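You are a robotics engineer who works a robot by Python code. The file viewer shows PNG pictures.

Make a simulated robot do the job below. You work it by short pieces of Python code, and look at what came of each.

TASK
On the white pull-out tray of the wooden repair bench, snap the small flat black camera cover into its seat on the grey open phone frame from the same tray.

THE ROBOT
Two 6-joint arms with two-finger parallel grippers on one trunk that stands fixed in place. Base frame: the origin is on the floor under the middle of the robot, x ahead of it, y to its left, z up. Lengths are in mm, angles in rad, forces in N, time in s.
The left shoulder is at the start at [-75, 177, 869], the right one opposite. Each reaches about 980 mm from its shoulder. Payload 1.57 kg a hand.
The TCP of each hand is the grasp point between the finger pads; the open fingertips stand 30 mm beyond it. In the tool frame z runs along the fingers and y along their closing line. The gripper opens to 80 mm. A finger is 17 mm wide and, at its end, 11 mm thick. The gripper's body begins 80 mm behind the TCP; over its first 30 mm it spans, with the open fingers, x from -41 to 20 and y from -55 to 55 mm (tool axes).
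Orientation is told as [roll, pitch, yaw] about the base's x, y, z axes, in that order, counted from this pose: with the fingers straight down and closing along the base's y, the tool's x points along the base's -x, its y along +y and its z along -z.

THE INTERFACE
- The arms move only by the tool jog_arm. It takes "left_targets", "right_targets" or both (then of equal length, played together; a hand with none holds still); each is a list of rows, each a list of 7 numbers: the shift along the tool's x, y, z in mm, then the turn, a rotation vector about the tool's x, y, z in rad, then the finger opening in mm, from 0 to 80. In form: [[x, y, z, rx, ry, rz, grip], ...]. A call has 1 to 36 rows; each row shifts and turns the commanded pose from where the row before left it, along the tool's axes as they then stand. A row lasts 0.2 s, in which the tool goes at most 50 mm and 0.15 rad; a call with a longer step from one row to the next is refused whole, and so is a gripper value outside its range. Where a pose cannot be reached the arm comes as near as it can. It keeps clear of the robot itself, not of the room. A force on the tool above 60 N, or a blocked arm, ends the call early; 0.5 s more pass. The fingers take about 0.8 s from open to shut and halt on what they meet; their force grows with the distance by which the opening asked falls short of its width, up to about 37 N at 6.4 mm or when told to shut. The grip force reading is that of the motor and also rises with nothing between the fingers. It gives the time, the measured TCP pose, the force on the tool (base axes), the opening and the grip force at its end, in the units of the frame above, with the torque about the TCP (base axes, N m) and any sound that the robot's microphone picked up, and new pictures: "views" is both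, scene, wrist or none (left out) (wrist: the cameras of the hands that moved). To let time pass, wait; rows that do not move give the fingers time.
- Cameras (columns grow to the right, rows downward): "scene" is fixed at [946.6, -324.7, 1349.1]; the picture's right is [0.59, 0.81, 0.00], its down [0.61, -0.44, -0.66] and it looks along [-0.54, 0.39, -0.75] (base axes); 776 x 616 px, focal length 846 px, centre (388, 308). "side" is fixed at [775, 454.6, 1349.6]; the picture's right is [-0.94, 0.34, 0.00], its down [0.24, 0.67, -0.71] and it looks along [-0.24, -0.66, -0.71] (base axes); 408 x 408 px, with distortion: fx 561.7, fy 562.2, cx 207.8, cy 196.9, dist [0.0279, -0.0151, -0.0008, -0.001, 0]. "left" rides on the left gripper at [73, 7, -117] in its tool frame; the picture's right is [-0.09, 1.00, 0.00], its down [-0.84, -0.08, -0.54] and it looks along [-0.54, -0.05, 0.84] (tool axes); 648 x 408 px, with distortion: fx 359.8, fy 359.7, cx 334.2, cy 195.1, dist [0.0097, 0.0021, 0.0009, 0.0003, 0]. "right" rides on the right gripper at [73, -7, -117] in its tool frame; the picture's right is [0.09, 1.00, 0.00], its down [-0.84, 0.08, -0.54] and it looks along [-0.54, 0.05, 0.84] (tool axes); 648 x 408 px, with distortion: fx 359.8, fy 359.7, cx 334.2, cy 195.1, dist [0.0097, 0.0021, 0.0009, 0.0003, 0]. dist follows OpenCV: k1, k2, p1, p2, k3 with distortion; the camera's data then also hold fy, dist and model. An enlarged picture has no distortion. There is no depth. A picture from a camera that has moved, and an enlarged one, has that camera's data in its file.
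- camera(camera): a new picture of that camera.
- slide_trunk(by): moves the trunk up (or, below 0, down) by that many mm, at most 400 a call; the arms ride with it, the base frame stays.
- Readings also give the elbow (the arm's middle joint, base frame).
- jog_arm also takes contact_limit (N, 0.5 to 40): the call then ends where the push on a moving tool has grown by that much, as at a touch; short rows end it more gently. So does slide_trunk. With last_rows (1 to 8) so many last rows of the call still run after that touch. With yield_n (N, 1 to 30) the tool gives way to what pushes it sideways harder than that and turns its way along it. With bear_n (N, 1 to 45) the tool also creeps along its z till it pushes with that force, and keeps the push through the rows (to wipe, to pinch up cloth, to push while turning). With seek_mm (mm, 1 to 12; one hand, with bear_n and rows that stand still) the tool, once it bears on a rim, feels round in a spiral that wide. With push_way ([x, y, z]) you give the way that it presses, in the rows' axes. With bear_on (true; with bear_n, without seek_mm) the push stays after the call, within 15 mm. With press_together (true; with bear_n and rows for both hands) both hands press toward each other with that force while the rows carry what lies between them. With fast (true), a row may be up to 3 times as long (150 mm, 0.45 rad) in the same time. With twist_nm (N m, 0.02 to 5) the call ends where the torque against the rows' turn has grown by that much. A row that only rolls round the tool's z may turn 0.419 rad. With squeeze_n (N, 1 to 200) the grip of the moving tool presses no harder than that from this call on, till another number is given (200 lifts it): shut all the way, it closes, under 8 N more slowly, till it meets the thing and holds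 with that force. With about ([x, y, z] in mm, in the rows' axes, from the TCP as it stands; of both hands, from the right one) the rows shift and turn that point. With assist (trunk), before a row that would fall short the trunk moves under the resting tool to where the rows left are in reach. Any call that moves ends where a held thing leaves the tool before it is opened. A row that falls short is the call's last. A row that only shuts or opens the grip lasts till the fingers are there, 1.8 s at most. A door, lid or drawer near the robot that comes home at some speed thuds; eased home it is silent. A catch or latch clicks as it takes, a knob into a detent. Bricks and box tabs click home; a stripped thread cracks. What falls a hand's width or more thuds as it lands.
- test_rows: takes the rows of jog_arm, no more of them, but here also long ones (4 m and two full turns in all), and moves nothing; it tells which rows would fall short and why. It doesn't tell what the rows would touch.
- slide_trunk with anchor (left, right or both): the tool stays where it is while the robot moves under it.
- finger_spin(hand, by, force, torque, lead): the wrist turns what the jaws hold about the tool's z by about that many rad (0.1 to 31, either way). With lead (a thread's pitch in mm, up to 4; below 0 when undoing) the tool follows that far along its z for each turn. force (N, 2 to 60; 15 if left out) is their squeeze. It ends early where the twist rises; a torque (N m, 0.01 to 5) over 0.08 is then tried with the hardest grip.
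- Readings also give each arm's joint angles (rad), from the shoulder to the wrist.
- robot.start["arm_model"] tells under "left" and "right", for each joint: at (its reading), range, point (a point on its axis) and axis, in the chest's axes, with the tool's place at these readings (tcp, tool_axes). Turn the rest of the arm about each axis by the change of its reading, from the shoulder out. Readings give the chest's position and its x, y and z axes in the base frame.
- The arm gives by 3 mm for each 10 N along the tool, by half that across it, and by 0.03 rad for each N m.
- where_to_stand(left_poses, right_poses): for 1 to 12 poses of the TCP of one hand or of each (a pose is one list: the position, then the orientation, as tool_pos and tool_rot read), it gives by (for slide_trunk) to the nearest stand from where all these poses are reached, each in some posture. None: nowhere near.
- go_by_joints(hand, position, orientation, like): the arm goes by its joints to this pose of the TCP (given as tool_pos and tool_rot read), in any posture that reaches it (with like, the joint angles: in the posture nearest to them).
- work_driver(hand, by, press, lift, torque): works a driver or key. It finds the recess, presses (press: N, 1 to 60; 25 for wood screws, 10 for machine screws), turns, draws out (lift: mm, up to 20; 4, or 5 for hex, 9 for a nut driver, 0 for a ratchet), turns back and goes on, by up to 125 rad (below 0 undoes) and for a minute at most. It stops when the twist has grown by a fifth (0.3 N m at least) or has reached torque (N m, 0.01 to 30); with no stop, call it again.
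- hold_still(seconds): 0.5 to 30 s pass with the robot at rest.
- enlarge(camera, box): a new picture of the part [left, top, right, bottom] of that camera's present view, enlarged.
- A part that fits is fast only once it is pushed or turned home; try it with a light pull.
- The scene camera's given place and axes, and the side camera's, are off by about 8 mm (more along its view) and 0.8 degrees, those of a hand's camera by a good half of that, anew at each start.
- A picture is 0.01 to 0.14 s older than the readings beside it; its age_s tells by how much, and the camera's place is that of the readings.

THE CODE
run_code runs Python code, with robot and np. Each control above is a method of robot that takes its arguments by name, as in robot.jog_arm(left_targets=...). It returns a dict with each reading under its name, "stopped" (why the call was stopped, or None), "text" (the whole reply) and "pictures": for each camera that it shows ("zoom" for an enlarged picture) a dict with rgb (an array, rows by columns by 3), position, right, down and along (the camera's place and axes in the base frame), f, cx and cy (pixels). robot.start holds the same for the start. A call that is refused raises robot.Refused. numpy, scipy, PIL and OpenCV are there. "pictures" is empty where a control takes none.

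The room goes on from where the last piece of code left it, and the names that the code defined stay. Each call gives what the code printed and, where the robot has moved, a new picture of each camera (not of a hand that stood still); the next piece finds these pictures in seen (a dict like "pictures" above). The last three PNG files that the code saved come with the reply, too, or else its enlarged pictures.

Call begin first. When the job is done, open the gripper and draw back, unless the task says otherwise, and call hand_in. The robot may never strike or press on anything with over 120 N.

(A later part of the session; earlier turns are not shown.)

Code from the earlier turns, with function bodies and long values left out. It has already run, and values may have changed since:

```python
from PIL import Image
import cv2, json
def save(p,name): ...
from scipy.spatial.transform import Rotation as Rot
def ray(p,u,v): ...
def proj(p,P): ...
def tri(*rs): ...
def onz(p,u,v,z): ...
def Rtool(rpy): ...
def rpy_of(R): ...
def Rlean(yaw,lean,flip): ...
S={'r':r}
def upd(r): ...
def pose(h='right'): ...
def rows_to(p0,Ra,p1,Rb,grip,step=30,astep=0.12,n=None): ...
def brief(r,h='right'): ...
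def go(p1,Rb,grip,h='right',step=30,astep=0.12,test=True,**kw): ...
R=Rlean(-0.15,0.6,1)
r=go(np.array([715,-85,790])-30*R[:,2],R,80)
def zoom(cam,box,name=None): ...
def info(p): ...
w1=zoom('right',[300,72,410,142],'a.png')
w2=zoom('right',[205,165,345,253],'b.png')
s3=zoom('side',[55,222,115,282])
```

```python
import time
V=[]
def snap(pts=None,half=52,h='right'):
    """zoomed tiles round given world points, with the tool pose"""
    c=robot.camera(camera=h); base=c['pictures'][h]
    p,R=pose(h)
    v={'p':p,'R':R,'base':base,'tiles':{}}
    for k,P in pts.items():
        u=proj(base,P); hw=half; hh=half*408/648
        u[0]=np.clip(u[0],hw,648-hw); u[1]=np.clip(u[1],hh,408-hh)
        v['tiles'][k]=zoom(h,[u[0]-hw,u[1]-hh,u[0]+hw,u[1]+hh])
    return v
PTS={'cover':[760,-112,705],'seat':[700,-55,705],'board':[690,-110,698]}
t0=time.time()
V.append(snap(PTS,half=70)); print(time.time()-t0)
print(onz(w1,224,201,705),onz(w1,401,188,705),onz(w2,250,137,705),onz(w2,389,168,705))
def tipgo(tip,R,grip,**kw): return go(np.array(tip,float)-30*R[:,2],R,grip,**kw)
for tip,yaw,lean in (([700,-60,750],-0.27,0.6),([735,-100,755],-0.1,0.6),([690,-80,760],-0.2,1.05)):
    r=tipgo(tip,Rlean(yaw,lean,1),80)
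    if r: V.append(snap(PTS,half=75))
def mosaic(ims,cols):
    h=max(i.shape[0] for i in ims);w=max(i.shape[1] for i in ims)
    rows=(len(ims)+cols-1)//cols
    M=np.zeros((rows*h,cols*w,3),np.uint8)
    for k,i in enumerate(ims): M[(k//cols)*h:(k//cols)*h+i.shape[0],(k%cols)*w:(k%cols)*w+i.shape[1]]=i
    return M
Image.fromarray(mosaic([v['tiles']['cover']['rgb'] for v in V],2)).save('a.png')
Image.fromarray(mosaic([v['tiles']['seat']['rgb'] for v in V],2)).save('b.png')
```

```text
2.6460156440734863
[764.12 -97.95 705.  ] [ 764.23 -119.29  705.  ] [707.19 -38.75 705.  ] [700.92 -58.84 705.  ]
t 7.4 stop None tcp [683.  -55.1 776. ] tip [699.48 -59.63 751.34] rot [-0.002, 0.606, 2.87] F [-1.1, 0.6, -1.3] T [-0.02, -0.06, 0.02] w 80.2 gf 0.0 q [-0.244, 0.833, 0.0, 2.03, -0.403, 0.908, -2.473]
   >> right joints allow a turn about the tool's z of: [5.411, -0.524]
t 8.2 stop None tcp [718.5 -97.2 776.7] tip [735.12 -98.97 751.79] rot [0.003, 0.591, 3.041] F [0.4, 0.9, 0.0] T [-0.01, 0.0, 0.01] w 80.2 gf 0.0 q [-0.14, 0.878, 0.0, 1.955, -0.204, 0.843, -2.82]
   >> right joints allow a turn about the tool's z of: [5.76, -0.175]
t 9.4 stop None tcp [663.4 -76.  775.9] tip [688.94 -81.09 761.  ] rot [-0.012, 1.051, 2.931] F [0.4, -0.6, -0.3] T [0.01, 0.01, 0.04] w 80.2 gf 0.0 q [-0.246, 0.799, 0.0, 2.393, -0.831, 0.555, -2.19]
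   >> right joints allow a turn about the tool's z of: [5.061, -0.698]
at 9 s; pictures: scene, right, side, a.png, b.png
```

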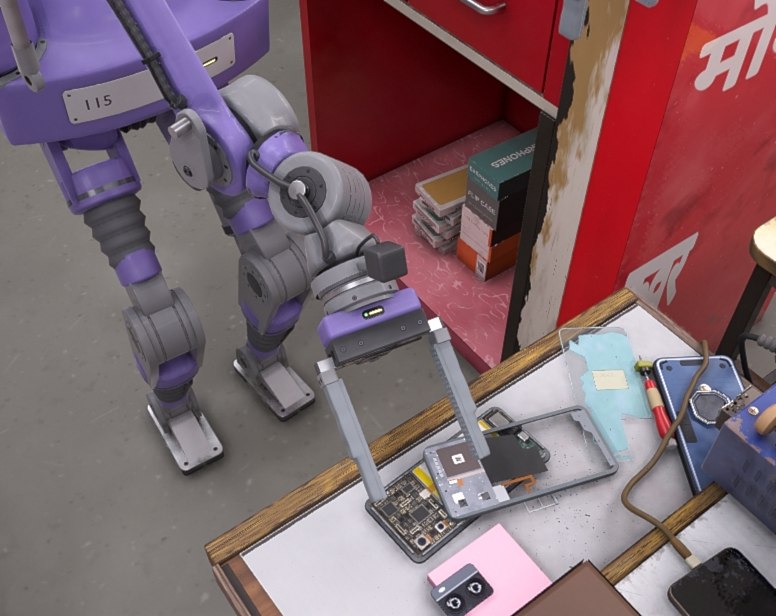

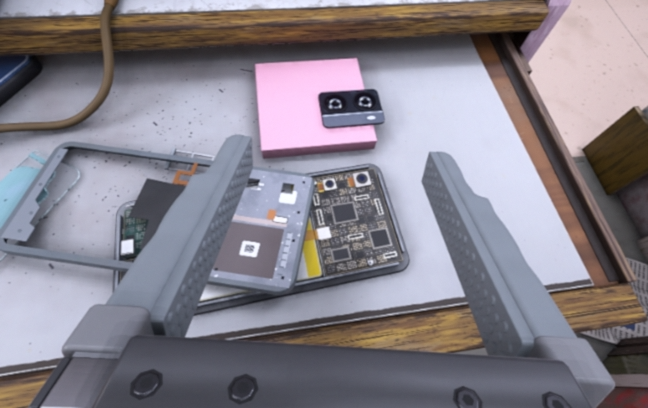

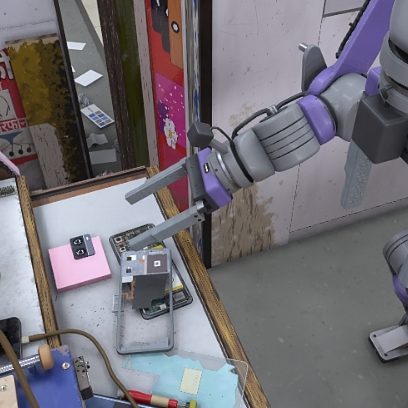

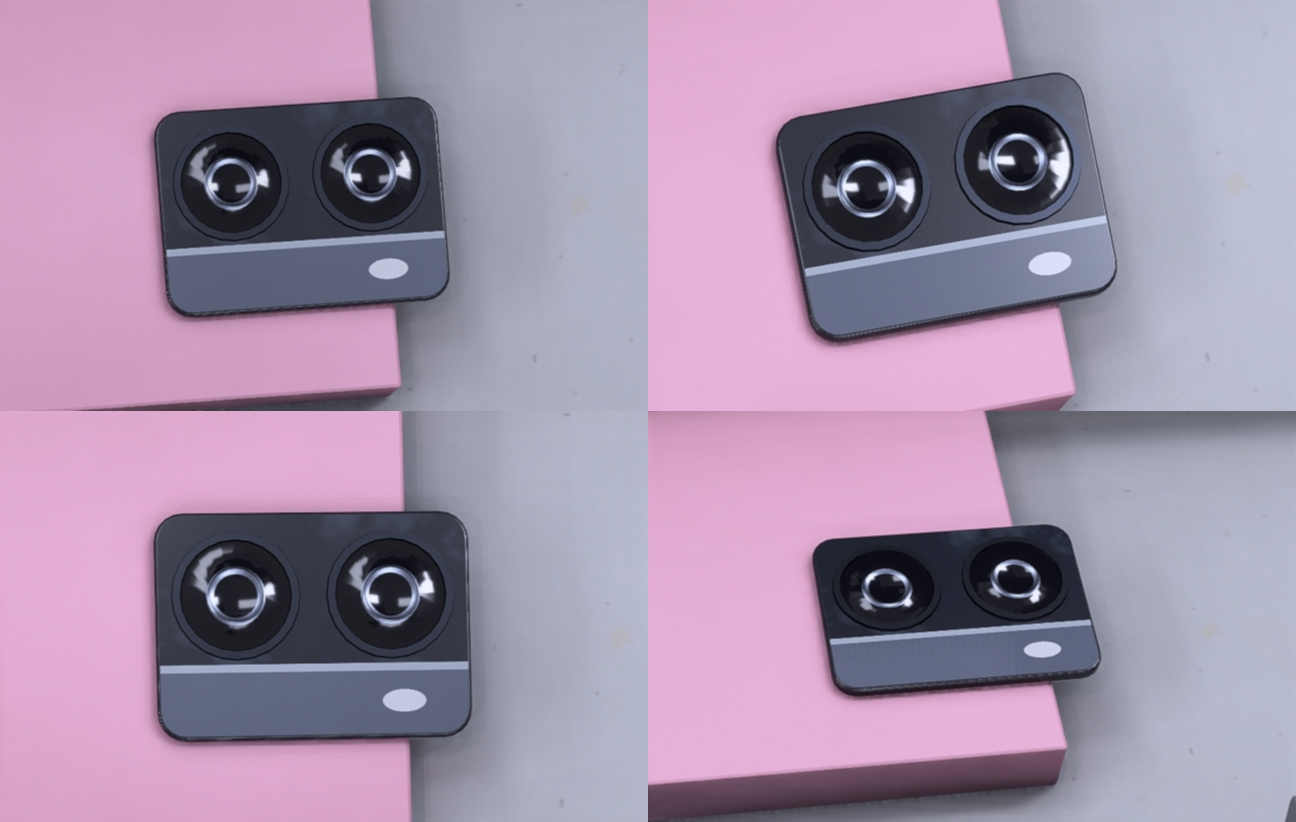

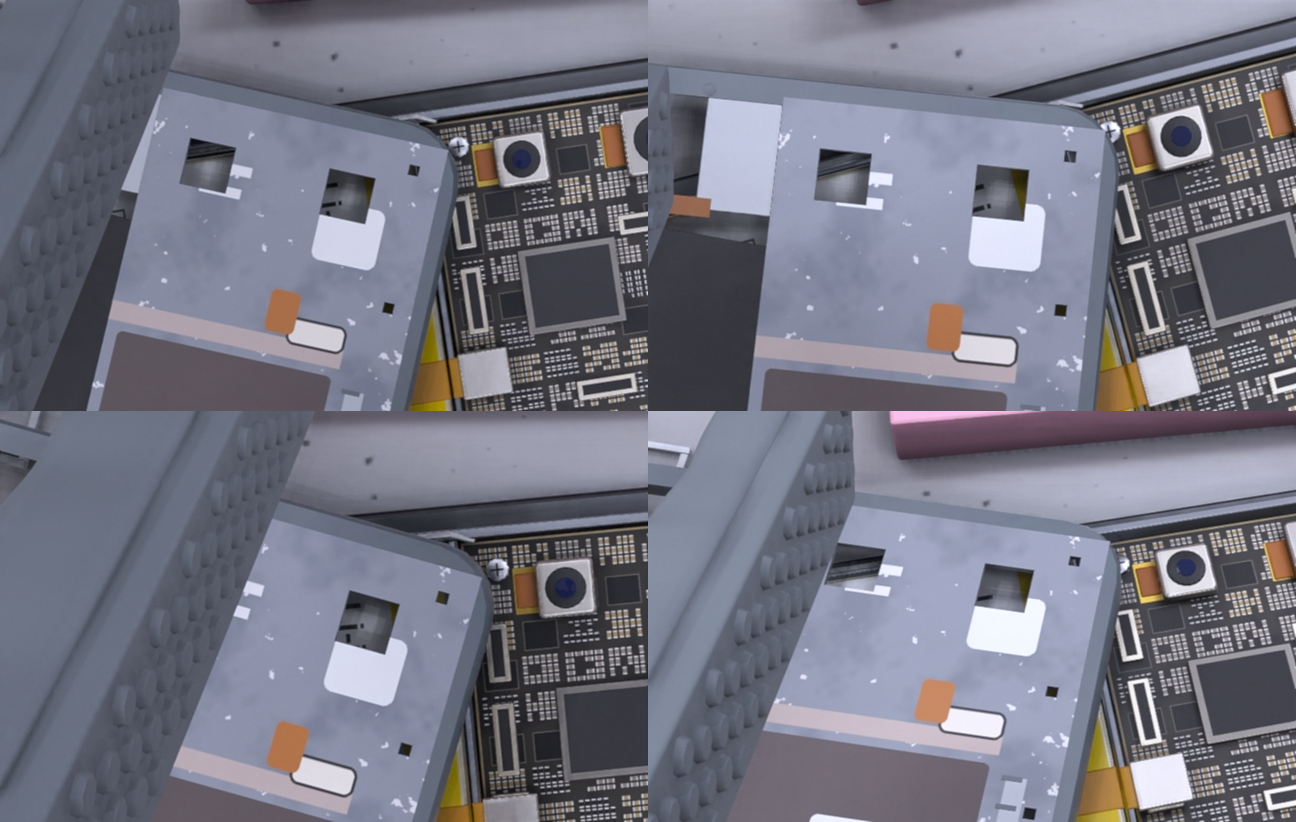

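```python
for tip,yaw,lean in (([680,-30,770],-0.7,0.7),([690,-60,745],-0.3,0.42),([690,-70,765],0.25,0.8),([720,-60,760],-0.5,0.9)):
    if yaw>0: 
        r=tipgo([700,-70,770],Rlean(-0.1,0.7,1),80)
        # tilt sideways instead of yawing past the joint's stop
        R=Rot.from_euler('x',0.45).as_matrix()@Rlean(-0.25,0.7,1)
        r=tipgo([705,-70,775],R,80)
    else:
        r=tipgo(tip,Rlean(yaw,lean,1),80)
    if r: V.append(snap(PTS,half=75))
Image.fromarray(mosaic([v['tiles']['cover']['rgb'] for v in V[4:]],2)).save('a.png')
Image.fromarray(mosaic([v['tiles']['seat']['rgb'] for v in V[4:]],2)).save('b.png')
for v in V:
    b=v['base']; Rc=np.array([b['right'],b['down'],b['along']]).T
    print(v['R'].T@(b['position']-v['p']), np.round(v['R'].T@Rc,4).T.tolist())
```

```text
t 10.9 stop None tcp [664.9 -17.7 791.8] tip [679.69 -30.28 768.93] rot [0.008, 0.704, 2.449] F [-0.7, -0.5, 0.0] T [0.0, -0.04, 0.01] w 80.2 gf 0.0 q [-0.389, 0.897, 0.0, 1.96, -0.745, 1.154, -1.854]
   >> right joints allow a turn about the tool's z of: [4.712, -1.047]
t 12.4 stop None tcp [678.  -56.  772.7] tip [689.78 -59.58 745.34] rot [-0.001, 0.423, 2.844] F [0.3, 0.0, 0.0] T [-0.01, -0.04, 0.03] w 80.2 gf 0.1 q [-0.223, 0.873, 0.0, 1.915, -0.272, 1.054, -2.539]
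   >> right joints allow a turn about the tool's z of: [5.411, -0.349]
t 13.6 stop None tcp [680.6 -69.9 794.6] tip [699.78 -71.89 771.62] rot [0.003, 0.698, 3.043] F [0.2, 0.2, 0.6] T [-0.02, -0.04, -0.01] w 80.2 gf 0.2 q [-0.202, 0.747, 0.0, 2.096, -0.319, 0.757, -2.695]
   >> right joints allow a turn about the tool's z of: [5.585, -0.175]
t 14.7 stop None tcp [686.4 -74.8 797. ] tip [705.21 -69.07 774.34] rot [-0.513, 0.522, 2.591] F [-0.6, 0.3, -0.5] T [0.02, -0.01, -0.01] w 80.2 gf 0.0 q [-0.098, 0.744, 0.0, 2.091, 0.18, 0.716, -2.733]
   >> right joints allow a turn about the tool's z of: [5.76, -0.175]
t 16.2 stop None tcp [699.2 -49.1 778. ] tip [719.78 -60.41 759.33] rot [0.0, 0.899, 2.639] F [0.9, 0.4, 0.3] T [-0.04, 0.02, -0.07] w 80.2 gf 0.1 q [-0.332, 0.923, 0.0, 2.096, -0.88, 0.913, -1.95]
   >> right joints allow a turn about the tool's z of: [4.887, -1.047]
[  73.54   -6.43 -117.52] [[0.0878, 0.9962, -0.0018], [-0.8361, 0.0727, -0.5437], [-0.5414, 0.0493, 0.8393]]
[  74.45   -6.69 -117.14] [[0.0936, 0.9957, 0.0011], [-0.8355, 0.0791, -0.5436], [-0.5413, 0.05, 0.8393]]
[  73.86   -4.3  -120.13] [[0.0959, 0.9954, 0.001], [-0.8358, 0.0811, -0.5429], [-0.5405, 0.0512, 0.8398]]
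[  73.12   -5.72 -117.19] [[0.0916, 0.9958, 0.0003], [-0.8358, 0.0771, -0.5437], [-0.5414, 0.0495, 0.8393]]
[  74.4    -5.8  -119.62] [[0.0935, 0.9956, 0.0005], [-0.8374, 0.0788, -0.5408], [-0.5386, 0.0501, 0.841]]
[  75.41   -6.59 -118.59] [[0.0917, 0.9958, 0.0007], [-0.8378, 0.0776, -0.5405], [-0.5383, 0.0489, 0.8413]]
[  74.74   -7.35 -118.38] [[0.0922, 0.9957, -0.0002], [-0.8363, 0.0774, -0.5429], [-0.5405, 0.0503, 0.8398]]
[  74.     -7.14 -116.78] [[0.0933, 0.9956, -0.001], [-0.8363, 0.0778, -0.5427], [-0.5404, 0.0516, 0.8399]]
at 16 s; pictures: scene, right, side, a.png, b.png
```

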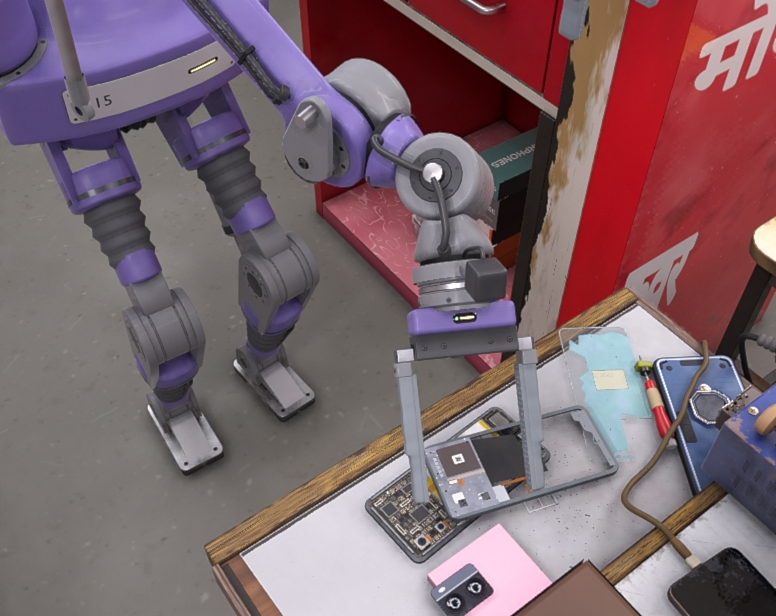

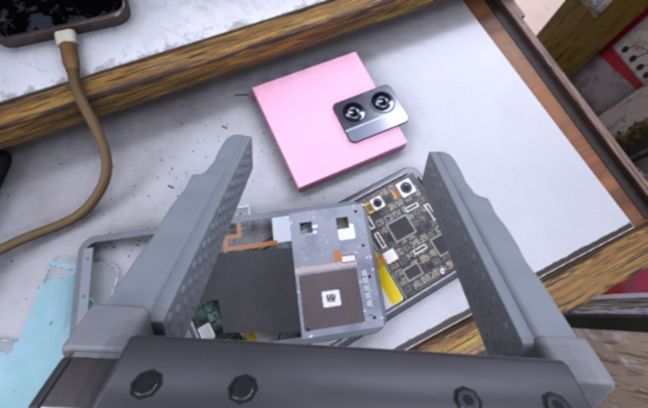

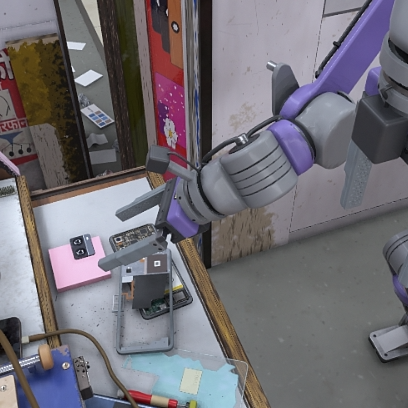

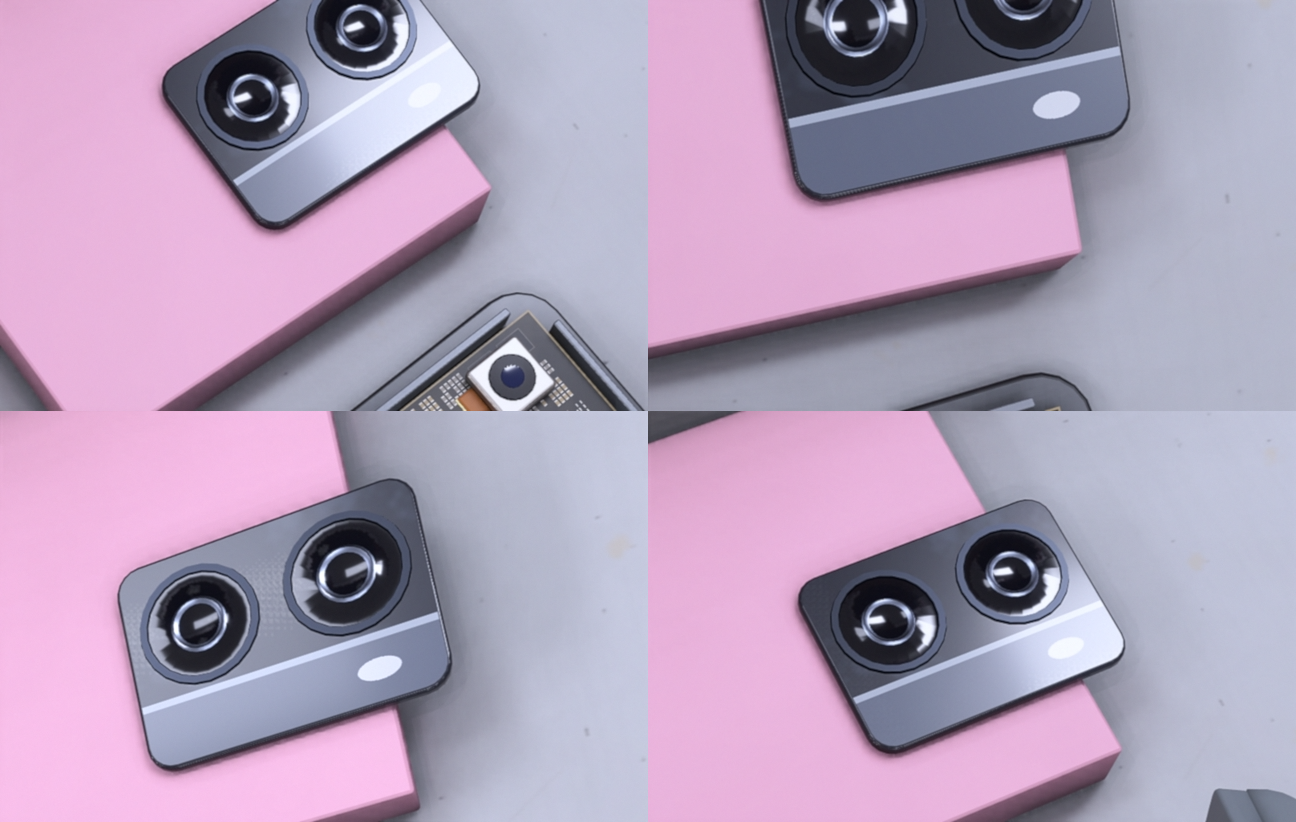

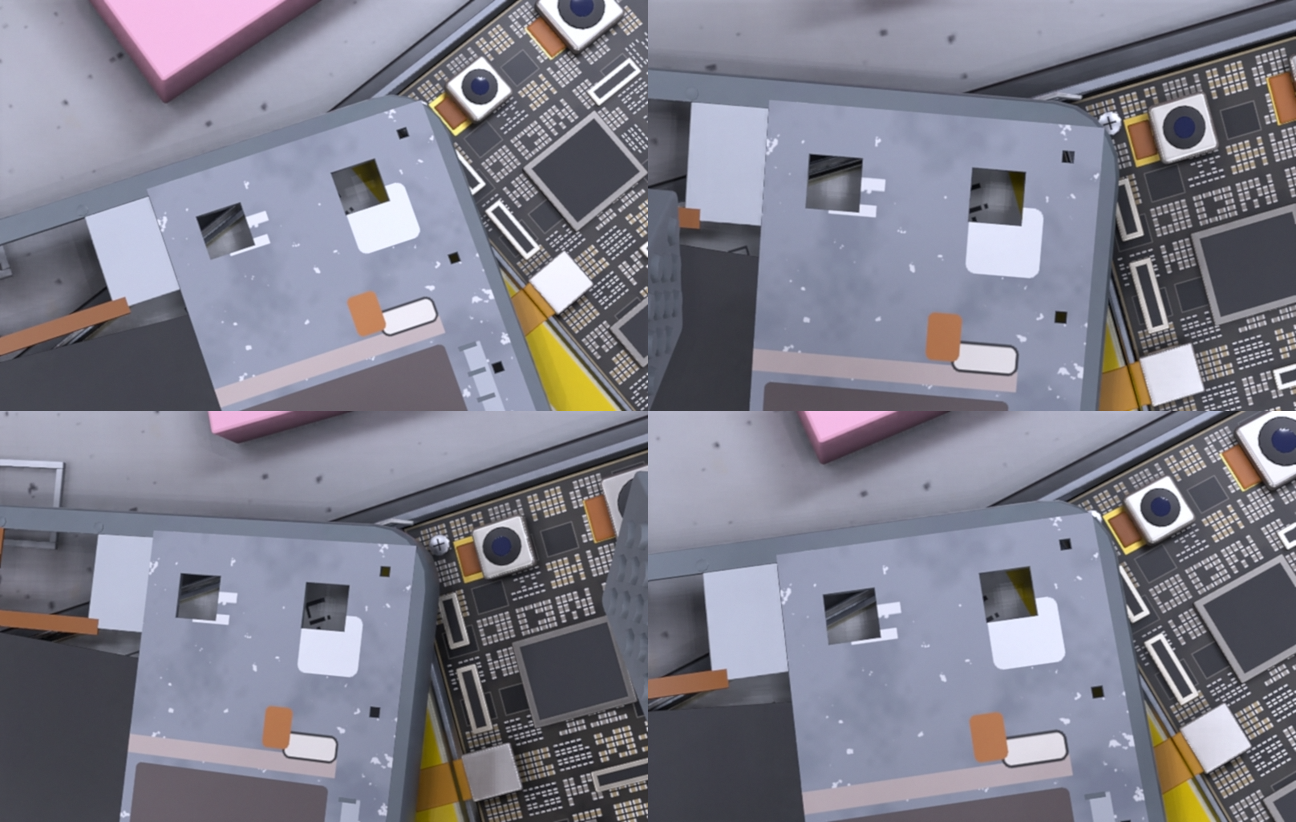

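```python
from scipy.optimize import least_squares
from scipy.sparse import lil_matrix
sift=cv2.SIFT_create(nfeatures=1500,contrastThreshold=0.02)
def feats(v):
    xs=[];ds=[]
    for k in ('seat','board'):
        t=v['tiles'][k]; g=cv2.cvtColor(t['rgb'],cv2.COLOR_RGB2GRAY)
        kp,d=sift.detectAndCompute(g,None)
        x=np.array([[(q.pt[0]-t['cx'])/t['f'],(q.pt[1]-t['cy'])/t['f']] for q in kp])
        if xs:
            keep=np.array([np.min(np.linalg.norm(xs[0]-a,axis=1))>0.0015 for a in x]); x=x[keep]; d=d[keep]
        xs.append(x);ds.append(d)
    return np.vstack(xs),np.vstack(ds)
FE=[feats(v) for v in V]
def camR(b): 
    M=np.array([b['right'],b['down'],b['along']]).T; u,s,vt=np.linalg.svd(M); return u@vt
def nray(v,x):
    d=camR(v['base'])@np.array([x[0],x[1],1.]); return np.array(v['base']['position'],float),d/np.linalg.norm(d)
par={}
def find(a):
    while par.setdefault(a,a)!=a: a=par[a]
    return a
bf=cv2.BFMatcher()
for i in range(len(V)):
    for j in range(i+1,len(V)):
        m=bf.knnMatch(FE[i][1],FE[j][1],k=2)
        good=[]
        for a,b in m:
            if a.distance<0.7*b.distance:
                o,d=nray(V[i],FE[i][0][a.queryIdx]);P=o+d*(702-o[2])/d[2]
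                o,d=nray(V[j],FE[j][0][a.trainIdx]);Q=o+d*(702-o[2])/d[2]
                if np.linalg.norm(P-Q)<10: good.append(a)
        if len(good)<12: continue
        A=np.array([FE[i][0][a.queryIdx] for a in good]);B=np.array([FE[j][0][a.trainIdx] for a in good])
        E,mask=cv2.findFundamentalMat(A*1500,B*1500,cv2.FM_RANSAC,1.2,0.999)
        for a,k in zip(good,mask.ravel()):
            if k: par[find((i,a.queryIdx))]=find((j,a.trainIdx))
from collections import defaultdict
T=defaultdict(list)
for a in list(par): T[find(a)].append(a)
tracks=[[(i,FE[i][0][k]) for i,k in t] for t in T.values() if len(t)>=4 and len(set(i for i,k in t))==len(t)]
print(len(tracks),[sum(any(i==j for i,_ in t) for t in tracks) for j in range(len(V))])
def BA(tracks,V,sp=0.7,sr=0.002):
    X0=np.array([tri(*[nray(V[i],x) for i,x in t])[0] for t in tracks])
    nv=len(V);vi=np.array([i for t in tracks for i,_ in t]);pi=np.array([k for k,t in enumerate(tracks) for _ in t]);ob=np.array([x for t in tracks for _,x in t])
    Rs=np.array([camR(v['base']) for v in V]);Ps=np.array([v['base']['position'] for v in V],float)
    def cams(z):
        e=z[6:6+6*nv].reshape(nv,6)
        R=Rs@Rot.from_rotvec(z[:3]*1e-2).as_matrix()@Rot.from_rotvec(e[:,:3]*1e-2).as_matrix()
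        return R,Ps+Rs@z[3:6]+e[:,3:]
    def f(z):
        R,P=cams(z);X=z[6+6*nv:].reshape(-1,3);e=z[6:6+6*nv].reshape(nv,6)
        c=np.einsum('nji,nj->ni',R[vi],X[pi]-P[vi])
        res=(c[:,:2]/c[:,2:]-ob)*1500/0.5
        res=res/np.sqrt(np.sqrt(1+(res**2).sum(1,keepdims=True)/4))
        return np.r_[res.ravel(),z[:3]/0.6,z[3:6]/4,(e[:,:3]*1e-2/sr).ravel(),(e[:,3:]/sp).ravel()]
    z=np.r_[np.zeros(6+6*nv),X0.ravel()]
    lam=1e-3
    for it in range(30):
        r0=f(z);J=np.zeros((len(r0),len(z)))
        for k in range(6+6*nv):
            d=np.zeros(len(z));d[k]=1e-5;J[:,k]=(f(z+d)-r0)/1e-5
        for k in range(3):
            d=np.zeros(len(z));d[6+6*nv+k::3]=1e-5;g=(f(z+d)-r0)/1e-5
            idx=np.arange(2*len(pi));J[idx,6+6*nv+3*np.repeat(pi,2)+k]=g[idx]
        H=J.T@J
        while True:
            dz=-np.linalg.solve(H+lam*np.eye(len(z)),J.T@r0)
            if (f(z+dz)**2).sum()<=(r0**2).sum() or lam>1e6: break
            lam*=10
        z=z+dz;lam=max(lam/10,1e-6)
        if np.abs(dz).max()<1e-3:break
    R,P=cams(z);X=z[6+6*nv:].reshape(-1,3)
    c=np.einsum('nji,nj->ni',R[vi],X[pi]-P[vi]);err=np.linalg.norm(c[:,:2]/c[:,2:]-ob,axis=1)*1500
    return z,R,P,X,np.array([err[pi==k].max() for k in range(len(tracks))]),np.sqrt(np.diag(np.linalg.inv(H)))[:6]
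z,Rv,Pv,X,err,sd=BA(tracks,V)
tracks=[t for t,e in zip(tracks,err) if e<1.8]
z,Rv,Pv,X,err,sd=BA(tracks,V)
print(len(tracks),'mount',z[:6],'sd',sd);print(z[6:6+6*len(V)].reshape(-1,6));print(np.median(err))
```

```text
640 [436, 521, 395, 310, 397, 511, 366, 431]
241 mount [-0.44 -0.35  0.11 -1.6  -3.24 -3.36] sd [0.32 0.28 0.41 1.24 1.22 1.84]
[[-0.09  0.13 -0.15 -0.33 -0.41  0.22]
 [ 0.01  0.05  0.17 -0.54 -0.53 -0.29]
 [ 0.1  -0.15  0.02  0.57  0.83  0.06]
 [ 0.1   0.05 -0.06 -0.28  0.11  0.83]
 [ 0.04 -0.17  0.01  1.19  0.36 -0.71]
 [-0.18  0.15  0.08 -0.76 -0.3   0.2 ]
 [-0.    0.09 -0.02 -0.13 -0.41 -0.84]
 [-0.03 -0.19 -0.04  0.31  0.39  0.53]]
0.129526942118644
at 16 s; pictures: none, as the robot has not moved
```

```python
def tilecam(i,k):
    t=V[i]['tiles'][k]; return {'rgb':t['rgb'],'position':Pv[i],'right':Rv[i][:,0],'down':Rv[i][:,1],'along':Rv[i][:,2],'f':t['f'],'cx':t['cx'],'cy':t['cy']}
def ortho(p,O,ex,ey,w,h,s):
    """picture with columns along ex, rows along ey, centred on O; s px per mm"""
    u,v=np.meshgrid((np.arange(int(w*s))-(int(w*s)-1)/2)/s,(np.arange(int(h*s))-(int(h*s)-1)/2)/s)
    P=np.array(O)+u[...,None]*np.array(ex)+v[...,None]*np.array(ey)-np.array(p['position'])
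    zz=P@np.array(p['along']);mx=p['cx']+p['f']*(P@np.array(p['right']))/zz;my=p['cy']+p['f']*(P@np.array(p['down']))/zz
    return cv2.remap(p['rgb'],mx.astype(np.float32),my.astype(np.float32),cv2.INTER_CUBIC)
# plate plane
best=None;rng=np.random.default_rng(0)
C=X[(X[:,1]>-75)&(X[:,2]>X[:,2].max()-8)]
for it in range(2000):
    a=C[rng.choice(len(C),3,replace=False)];n=np.cross(a[1]-a[0],a[2]-a[0]);n/=np.linalg.norm(n)+1e-9
    inl=np.abs((C-a[0])@n)<0.15
    if best is None or inl.sum()>best.sum():best=inl
Pp=C[best];pc=Pp.mean(0);pn=np.linalg.svd(Pp-pc)[2][2];pn*=np.sign(pn[2])
print(len(C),best.sum(),pc,np.round(pn,4).tolist(),np.std((Pp-pc)@pn),Pp.min(0),Pp.max(0))
B=X[X[:,1]<-80];print('board z',np.percentile(B[:,2],[5,25,50,75,95]))
def tv(obs,k): return tri(*[ray(tilecam(i,k),u,v) for i,(u,v) in obs.items()])
print('flash',tv({0:(388.5,268.5),1:(1049.5-648,263),2:(404.5,700-411),3:(1042.5-648,649-411),4:(424,96),5:(1056.5-648,104.5),6:(379.5,668.5-411),7:(1065.5-648,648-411)},'cover'))
print('lensL',tv({0:(231,182),1:(866-648,188),2:(236,596-411),3:(885-648,587-411),4:(252.5,98),6:(200,623-411),7:(888-648,621-411)},'cover'))
print('lensR',tv({0:(370,174),1:(1018-648,161),2:(391,595-411),3:(1015-648,578-411),4:(362,27),6:(347,572-411),7:(1012-648,573-411)},'cover'))
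print('padcorner',tv({0:(400,386),1:(1074-648,393),3:(1066-648,747-411),4:(490,187),5:(1081-648,251),6:(418,793-411),7:(1120-648,748-411)},'cover'))
print('padfoot',tv({3:(1057-648,784-411),4:(477,223),5:(1074-648,268),6:(419,809-411),7:(1104-648,778-411)},'cover'))
ims=[ortho(tilecam(i,'cover'),[757,-106,704],[0,-1,0],[-1,0,0],60,50,8) for i in range(8)]
Image.fromarray(mosaic(ims,4)).save('a.png')
```

```text
14 8 [698.41 -45.33 713.91] [0.0585, 0.0325, 0.9978] 0.05148696439676748 [680.75 -67.38 712.54] [715.16 -30.62 715.28]
board z [705.46 705.5  705.53 705.58 706.14]
flash (array([ 750.41, -118.2 ,  712.64]), [0.07, 0.06, 0.28, 0.13, 0.12, 0.02, 0.14, 0.06])
lensL (array([764.84, -95.79, 712.68]), [0.02, 0.13, 0.23, 0.32, 0.1, 0.08, 0.03])
lensR (array([ 764.68, -116.66,  712.98]), [0.17, 0.07, 0.26, 0.13, 0.04, 0.09, 0.08])
padcorner (array([ 733.23, -118.91,  710.24]), [0.19, 0.16, 0.28, 0.21, 0.08, 0.58, 0.27])
padfoot (array([ 732.91, -119.01,  701.11]), [0.1, 0.61, 1.42, 0.32, 0.48])
at 16 s; pictures: a.png
```

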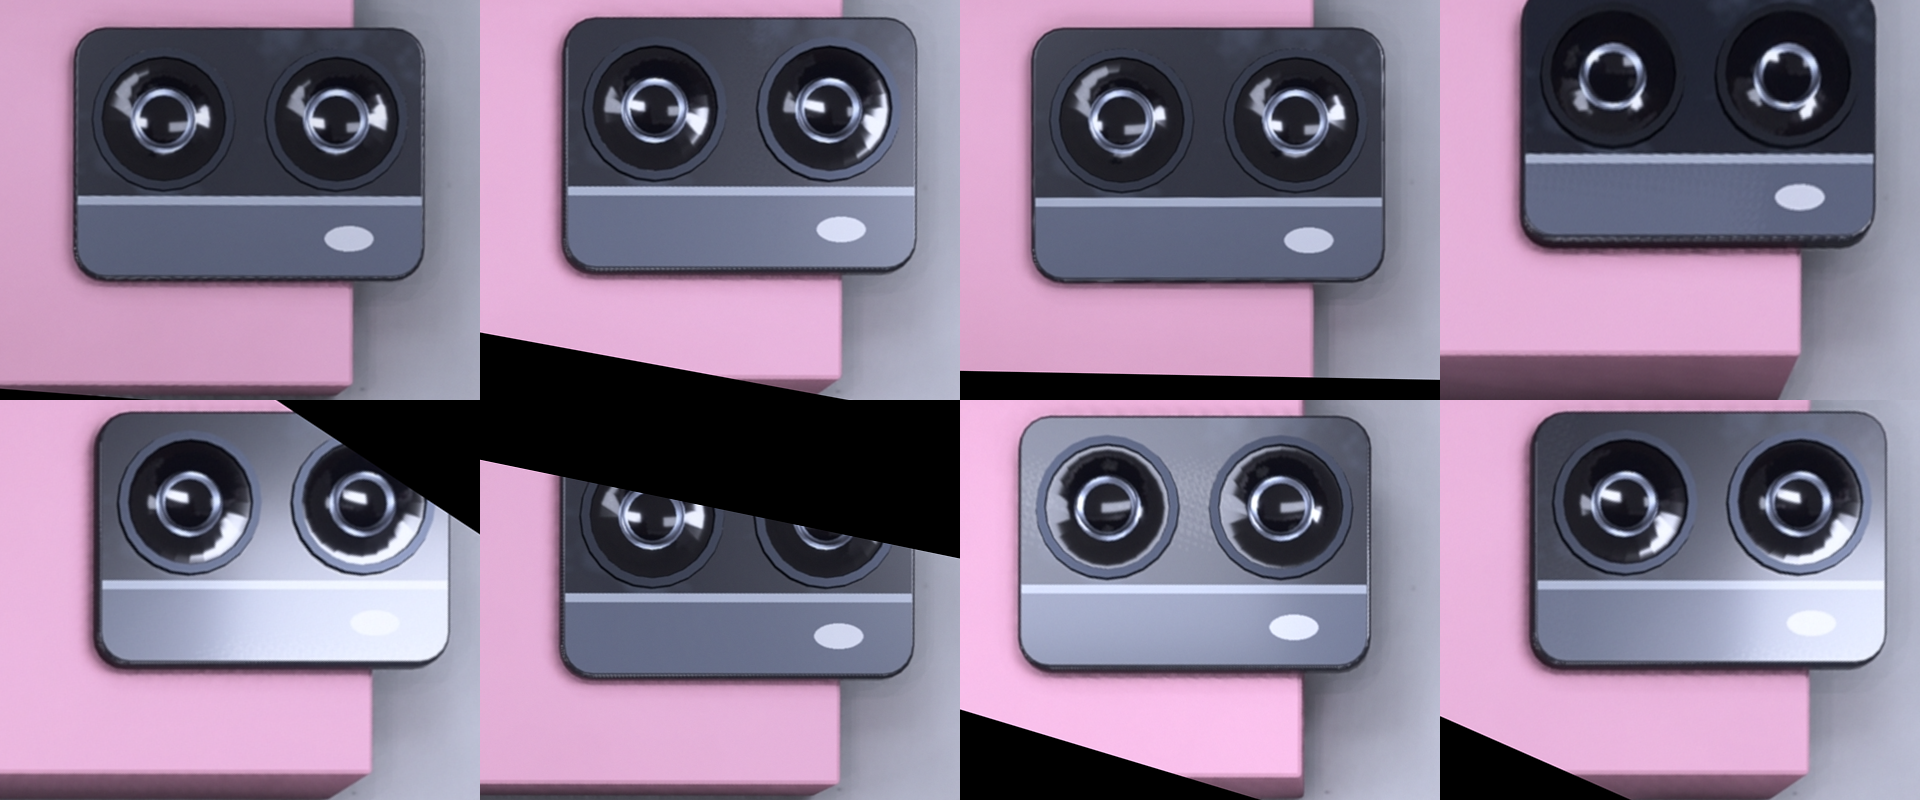

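```python
def gray(a): return cv2.cvtColor(a,cv2.COLOR_RGB2GRAY).astype(np.float32)
def axes(n,yaw):
    n=np.array(n,float)/np.linalg.norm(n)
    a=np.array([np.cos(yaw),np.sin(yaw),0.]);a[2]=-(a[:2]@n[:2])/n[2];a/=np.linalg.norm(a)
    return a,np.cross(n,a),n      # a ~ +x, b ~ +y
fa,fb,fn=axes(pn,-0.3)
O=np.array([699,-47.,0]);O[2]=pc[2]-((O-pc)[:2]@pn[:2])/pn[2]
# patch matching on the plate
ref=1;s=12
def plate_tracks(O,fa,fb):
    os_=[gray(ortho(tilecam(i,'seat'),O,-fb,-fa,64,56,s)) for i in range(8)]
    hp=[o-cv2.GaussianBlur(o,(0,0),8) for o in os_]
    pts=cv2.goodFeaturesToTrack(hp[ref],200,0.02,14)[:,0]
    out=[]
    for u,v in pts.astype(int):
        if not(30<u<64*s-30 and 30<v<56*s-30):continue
        tr=[]
        for i in range(8):
            m=cv2.matchTemplate(hp[i][v-24:v+25,u-24:u+25],hp[ref][v-14:v+15,u-14:u+15],cv2.TM_CCOEFF_NORMED)
            _,mx,_,(a,b)=cv2.minMaxLoc(m)
            if mx>0.93 and 0<a<20 and 0<b<20:
                da=0.5*(m[b,a-1]-m[b,a+1])/(m[b,a-1]-2*m[b,a]+m[b,a+1]);db=0.5*(m[b-1,a]-m[b+1,a])/(m[b-1,a]-2*m[b,a]+m[b+1,a])
                P=O-fb*(u+a+da-10-(64*s-1)/2)/s-fa*(v+b+db-10-(56*s-1)/2)/s
                c=Rv[i].T@(P-Pv[i]);tr.append((i,c[:2]/c[2]))
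        if len(tr)>=5: out.append(tr)
    return out
pt=plate_tracks(O,fa,fb);print(len(pt))
z,Rv,Pv,X,err,sd=BA(tracks+pt,V)
print('mount',z[:6],sd)
C=X[len(tracks):][err[len(tracks):]<1.0]
for it in range(4):
    C2=C[np.abs((C-pc)@pn)<(1.0 if it==0 else 0.25)];pc=C2.mean(0);pn=np.linalg.svd(C2-pc)[2][2];pn*=np.sign(pn[2])
print(len(C),len(C2),pc,np.round(pn,4).tolist(),np.std((C2-pc)@pn))
fa,fb,fn=axes(pn,-0.3);O[2]=pc[2]-((O-pc)[:2]@pn[:2])/pn[2]
print(O)
Image.fromarray(ortho(tilecam(7,'seat'),O,-fb,-fa,64,56,16)).save('a.png')
Image.fromarray(ortho(tilecam(2,'cover'),[757,-106,712.6],[0,-1,0],[-1,0,0],64,56,16)).save('b.png')
```

```text
76
mount [-0.53 -0.36  0.04 -1.6  -3.27 -3.11] [0.29 0.27 0.3  1.17 1.14 1.8 ]
30 30 [700.47 -37.4  713.54] [0.0565, 0.0334, 0.9978] 0.05675137425460816
[699.   -47.   713.95]
at 16 s; pictures: a.png, b.png
```

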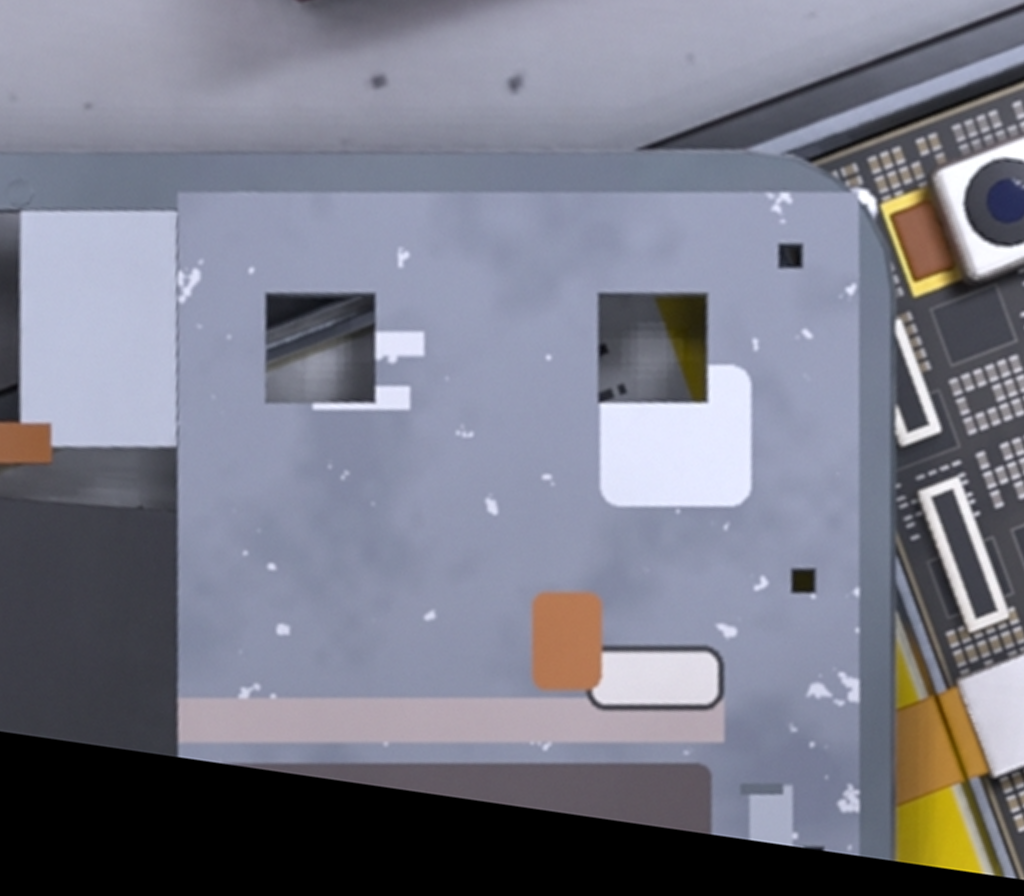

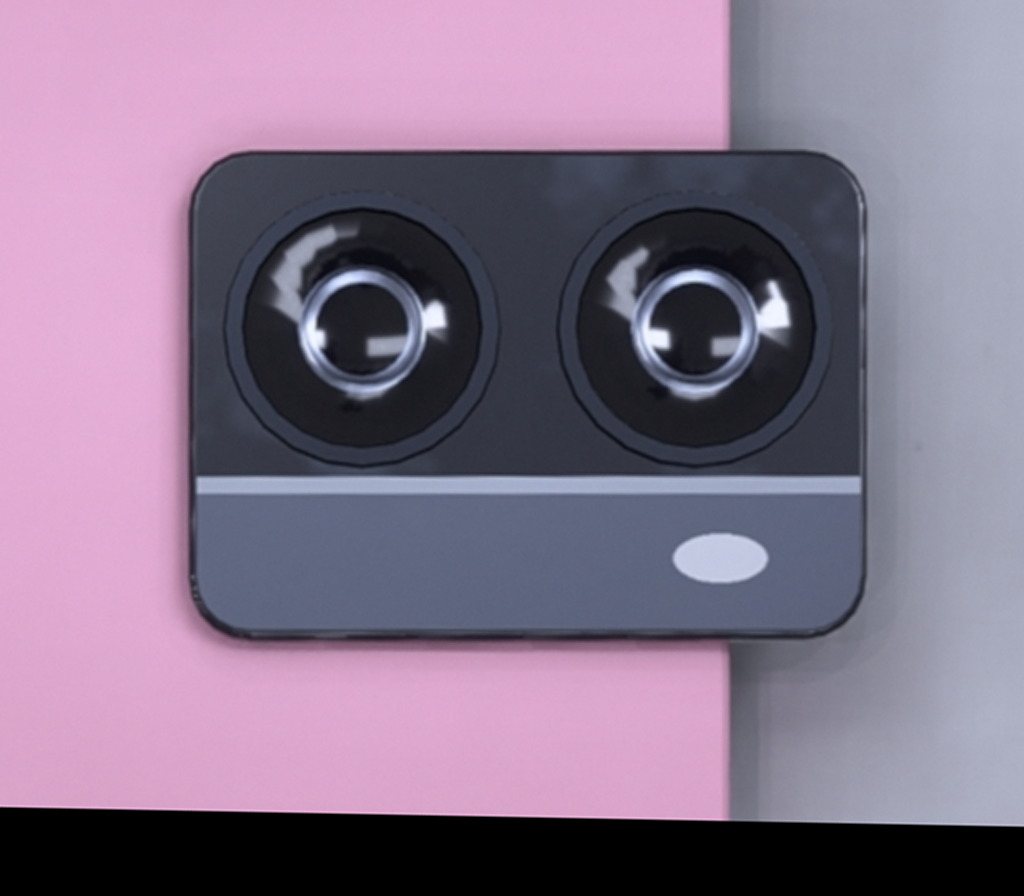

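```python
Rplate=np.array([fa,fb,fn]).T
seat=O+1.54*fb+2.22*fa
print('seat',seat)
p0,Ra=pose()
for lean in (0.35,0.4,0.45,0.5):
    R=Rlean(-0.005,lean,1)
    a=np.array([765,-107,735.])-30*R[:,2];b=np.array([765,-107,712.])-30*R[:,2]
    print(lean,robot.test_rows(right_targets=rows_to(p0,Ra,a,R,52)+rows_to(a,R,b,R,52))['text'])
```

```text
seat [701.57 -46.18 713.77]
0.35 every row is in reach
0.4 every row is in reach
0.45 every row is in reach
0.5 every row is in reach
at 16 s; pictures: scene, side
```

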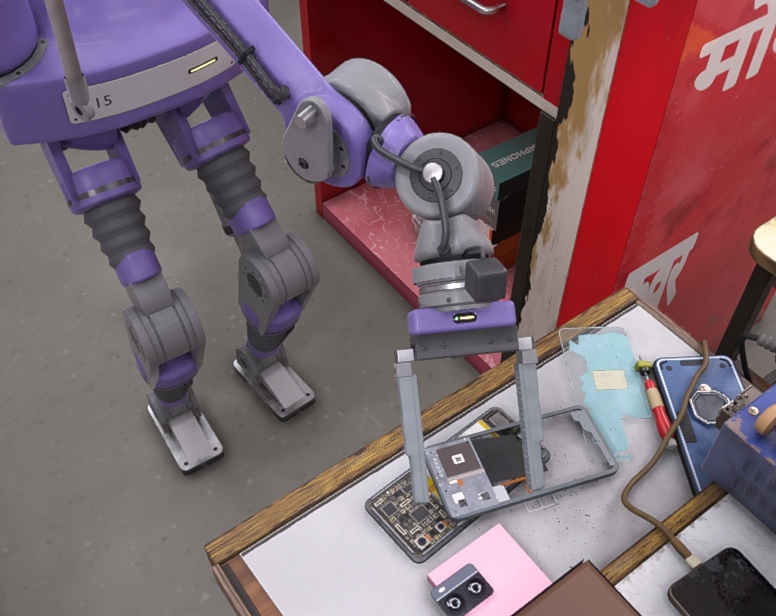

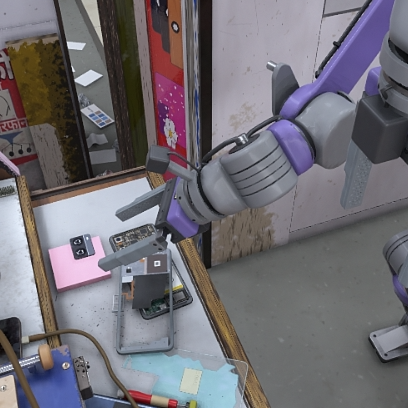

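```python
for lean in (0.0,0.1,0.15,0.2,0.25,0.3):
    R=Rlean(-0.005,lean,1)
    a=np.array([764,-107,740.])-30*R[:,2];b=np.array([764,-107,710.])-30*R[:,2]
    print(lean,robot.test_rows(right_targets=rows_to(p0,Ra,a,R,52,n=4)+rows_to(a,R,b,R,52))['text'])
```

```text
0.0 right hand would fall short: row 3, 4, 5 (row 3: the arm is stretched; short by 5.0 mm and 0.07 rad; no clear posture reaches the last pose from here; with assist the robot looks for a place from which the rows are in reach)
0.1 right hand would fall short: row 4, 5 (row 4: the arm is stretched; short by 20.0 mm and 0.209 rad; no clear posture reaches the last pose from here; it does with the tool turned by [0.0, -0.524, 0.0] rad about the base axes; with assist the robot looks for a place from which the rows are in reach)
0.15 right hand would fall short: row 4, 5 (row 4: the arm is stretched; short by 16.0 mm and 0.14 rad; no clear posture reaches the last pose from here; it does with the tool turned by [0.0, -0.524, 0.0] rad about the base axes; with assist the robot looks for a place from which the rows are in reach)
0.2 right hand would fall short: row 4, 5 (row 4: the arm is stretched; short by 11.0 mm and 0.105 rad; no clear posture reaches the last pose from here; it does with the tool turned by [0.0, -0.524, 0.0] rad about the base axes; with assist the robot looks for a place from which the rows are in reach)
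0.25 right hand would fall short: row 4, 5 (row 4: joint 6 at its end (1 is at the shoulder); short by 5.0 mm and 0.052 rad; no clear posture reaches the last pose from here; it does with the tool turned by [0.349, -0.367, 0.087] rad about the base axes; with assist the robot looks for a place from which the rows are in reach)
0.3 every row is in reach
at 16 s; pictures: scene, side
```

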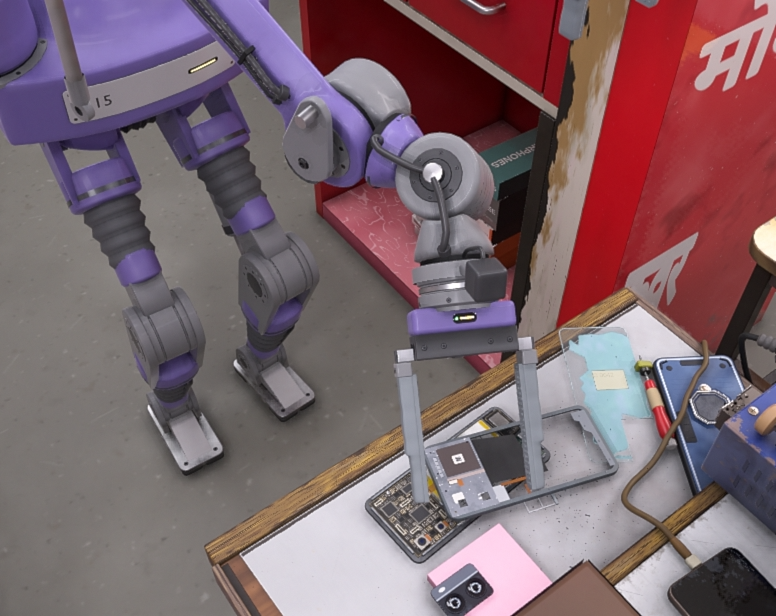

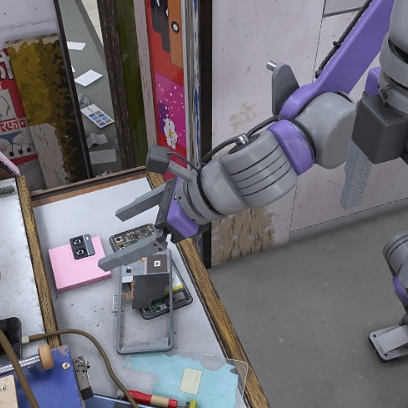

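```python
Rg=Rlean(-0.005,0.38,1)
r=tipgo([763,-107,735],Rg,52)
r=upd(robot.hold_still(seconds=0.5));brief(r)
g1=zoom('right',[254,100,414,200],'a.png')
g2=zoom('scene',[380,490,520,601],'b.png')
g3=zoom('side',[48,195,128,275]);Image.fromarray(g3['rgb']).resize((816,816),Image.BICUBIC).save('c.png')
```

```text
t 17.9 stop None tcp [ 752.  -106.6  762.9] tip [ 763.07 -106.78  735.02] rot [-0.001, 0.378, 3.123] F [-0.1, -1.0, -0.9] T [-0.04, 0.0, -0.01] w 52.0 gf 0.1 q [-0.099, 1.141, 0.0, 1.646, -0.065, 1.035, -3.009]
   >> right joints allow a turn about the tool's z of: [5.934, 0.0]
t 18.4 stop None tcp [ 752.1 -106.3  762.7] tip [ 763.23 -106.48  734.84] rot [-0.001, 0.38, 3.123] F [-0.2, -0.1, 0.1] T [-0.01, -0.01, 0.01] w 52.0 gf 0.0 q [-0.099, 1.141, 0.0, 1.648, -0.066, 1.035, -3.007]
at 18 s; pictures: scene, right, side, a.png, b.png, c.png
```

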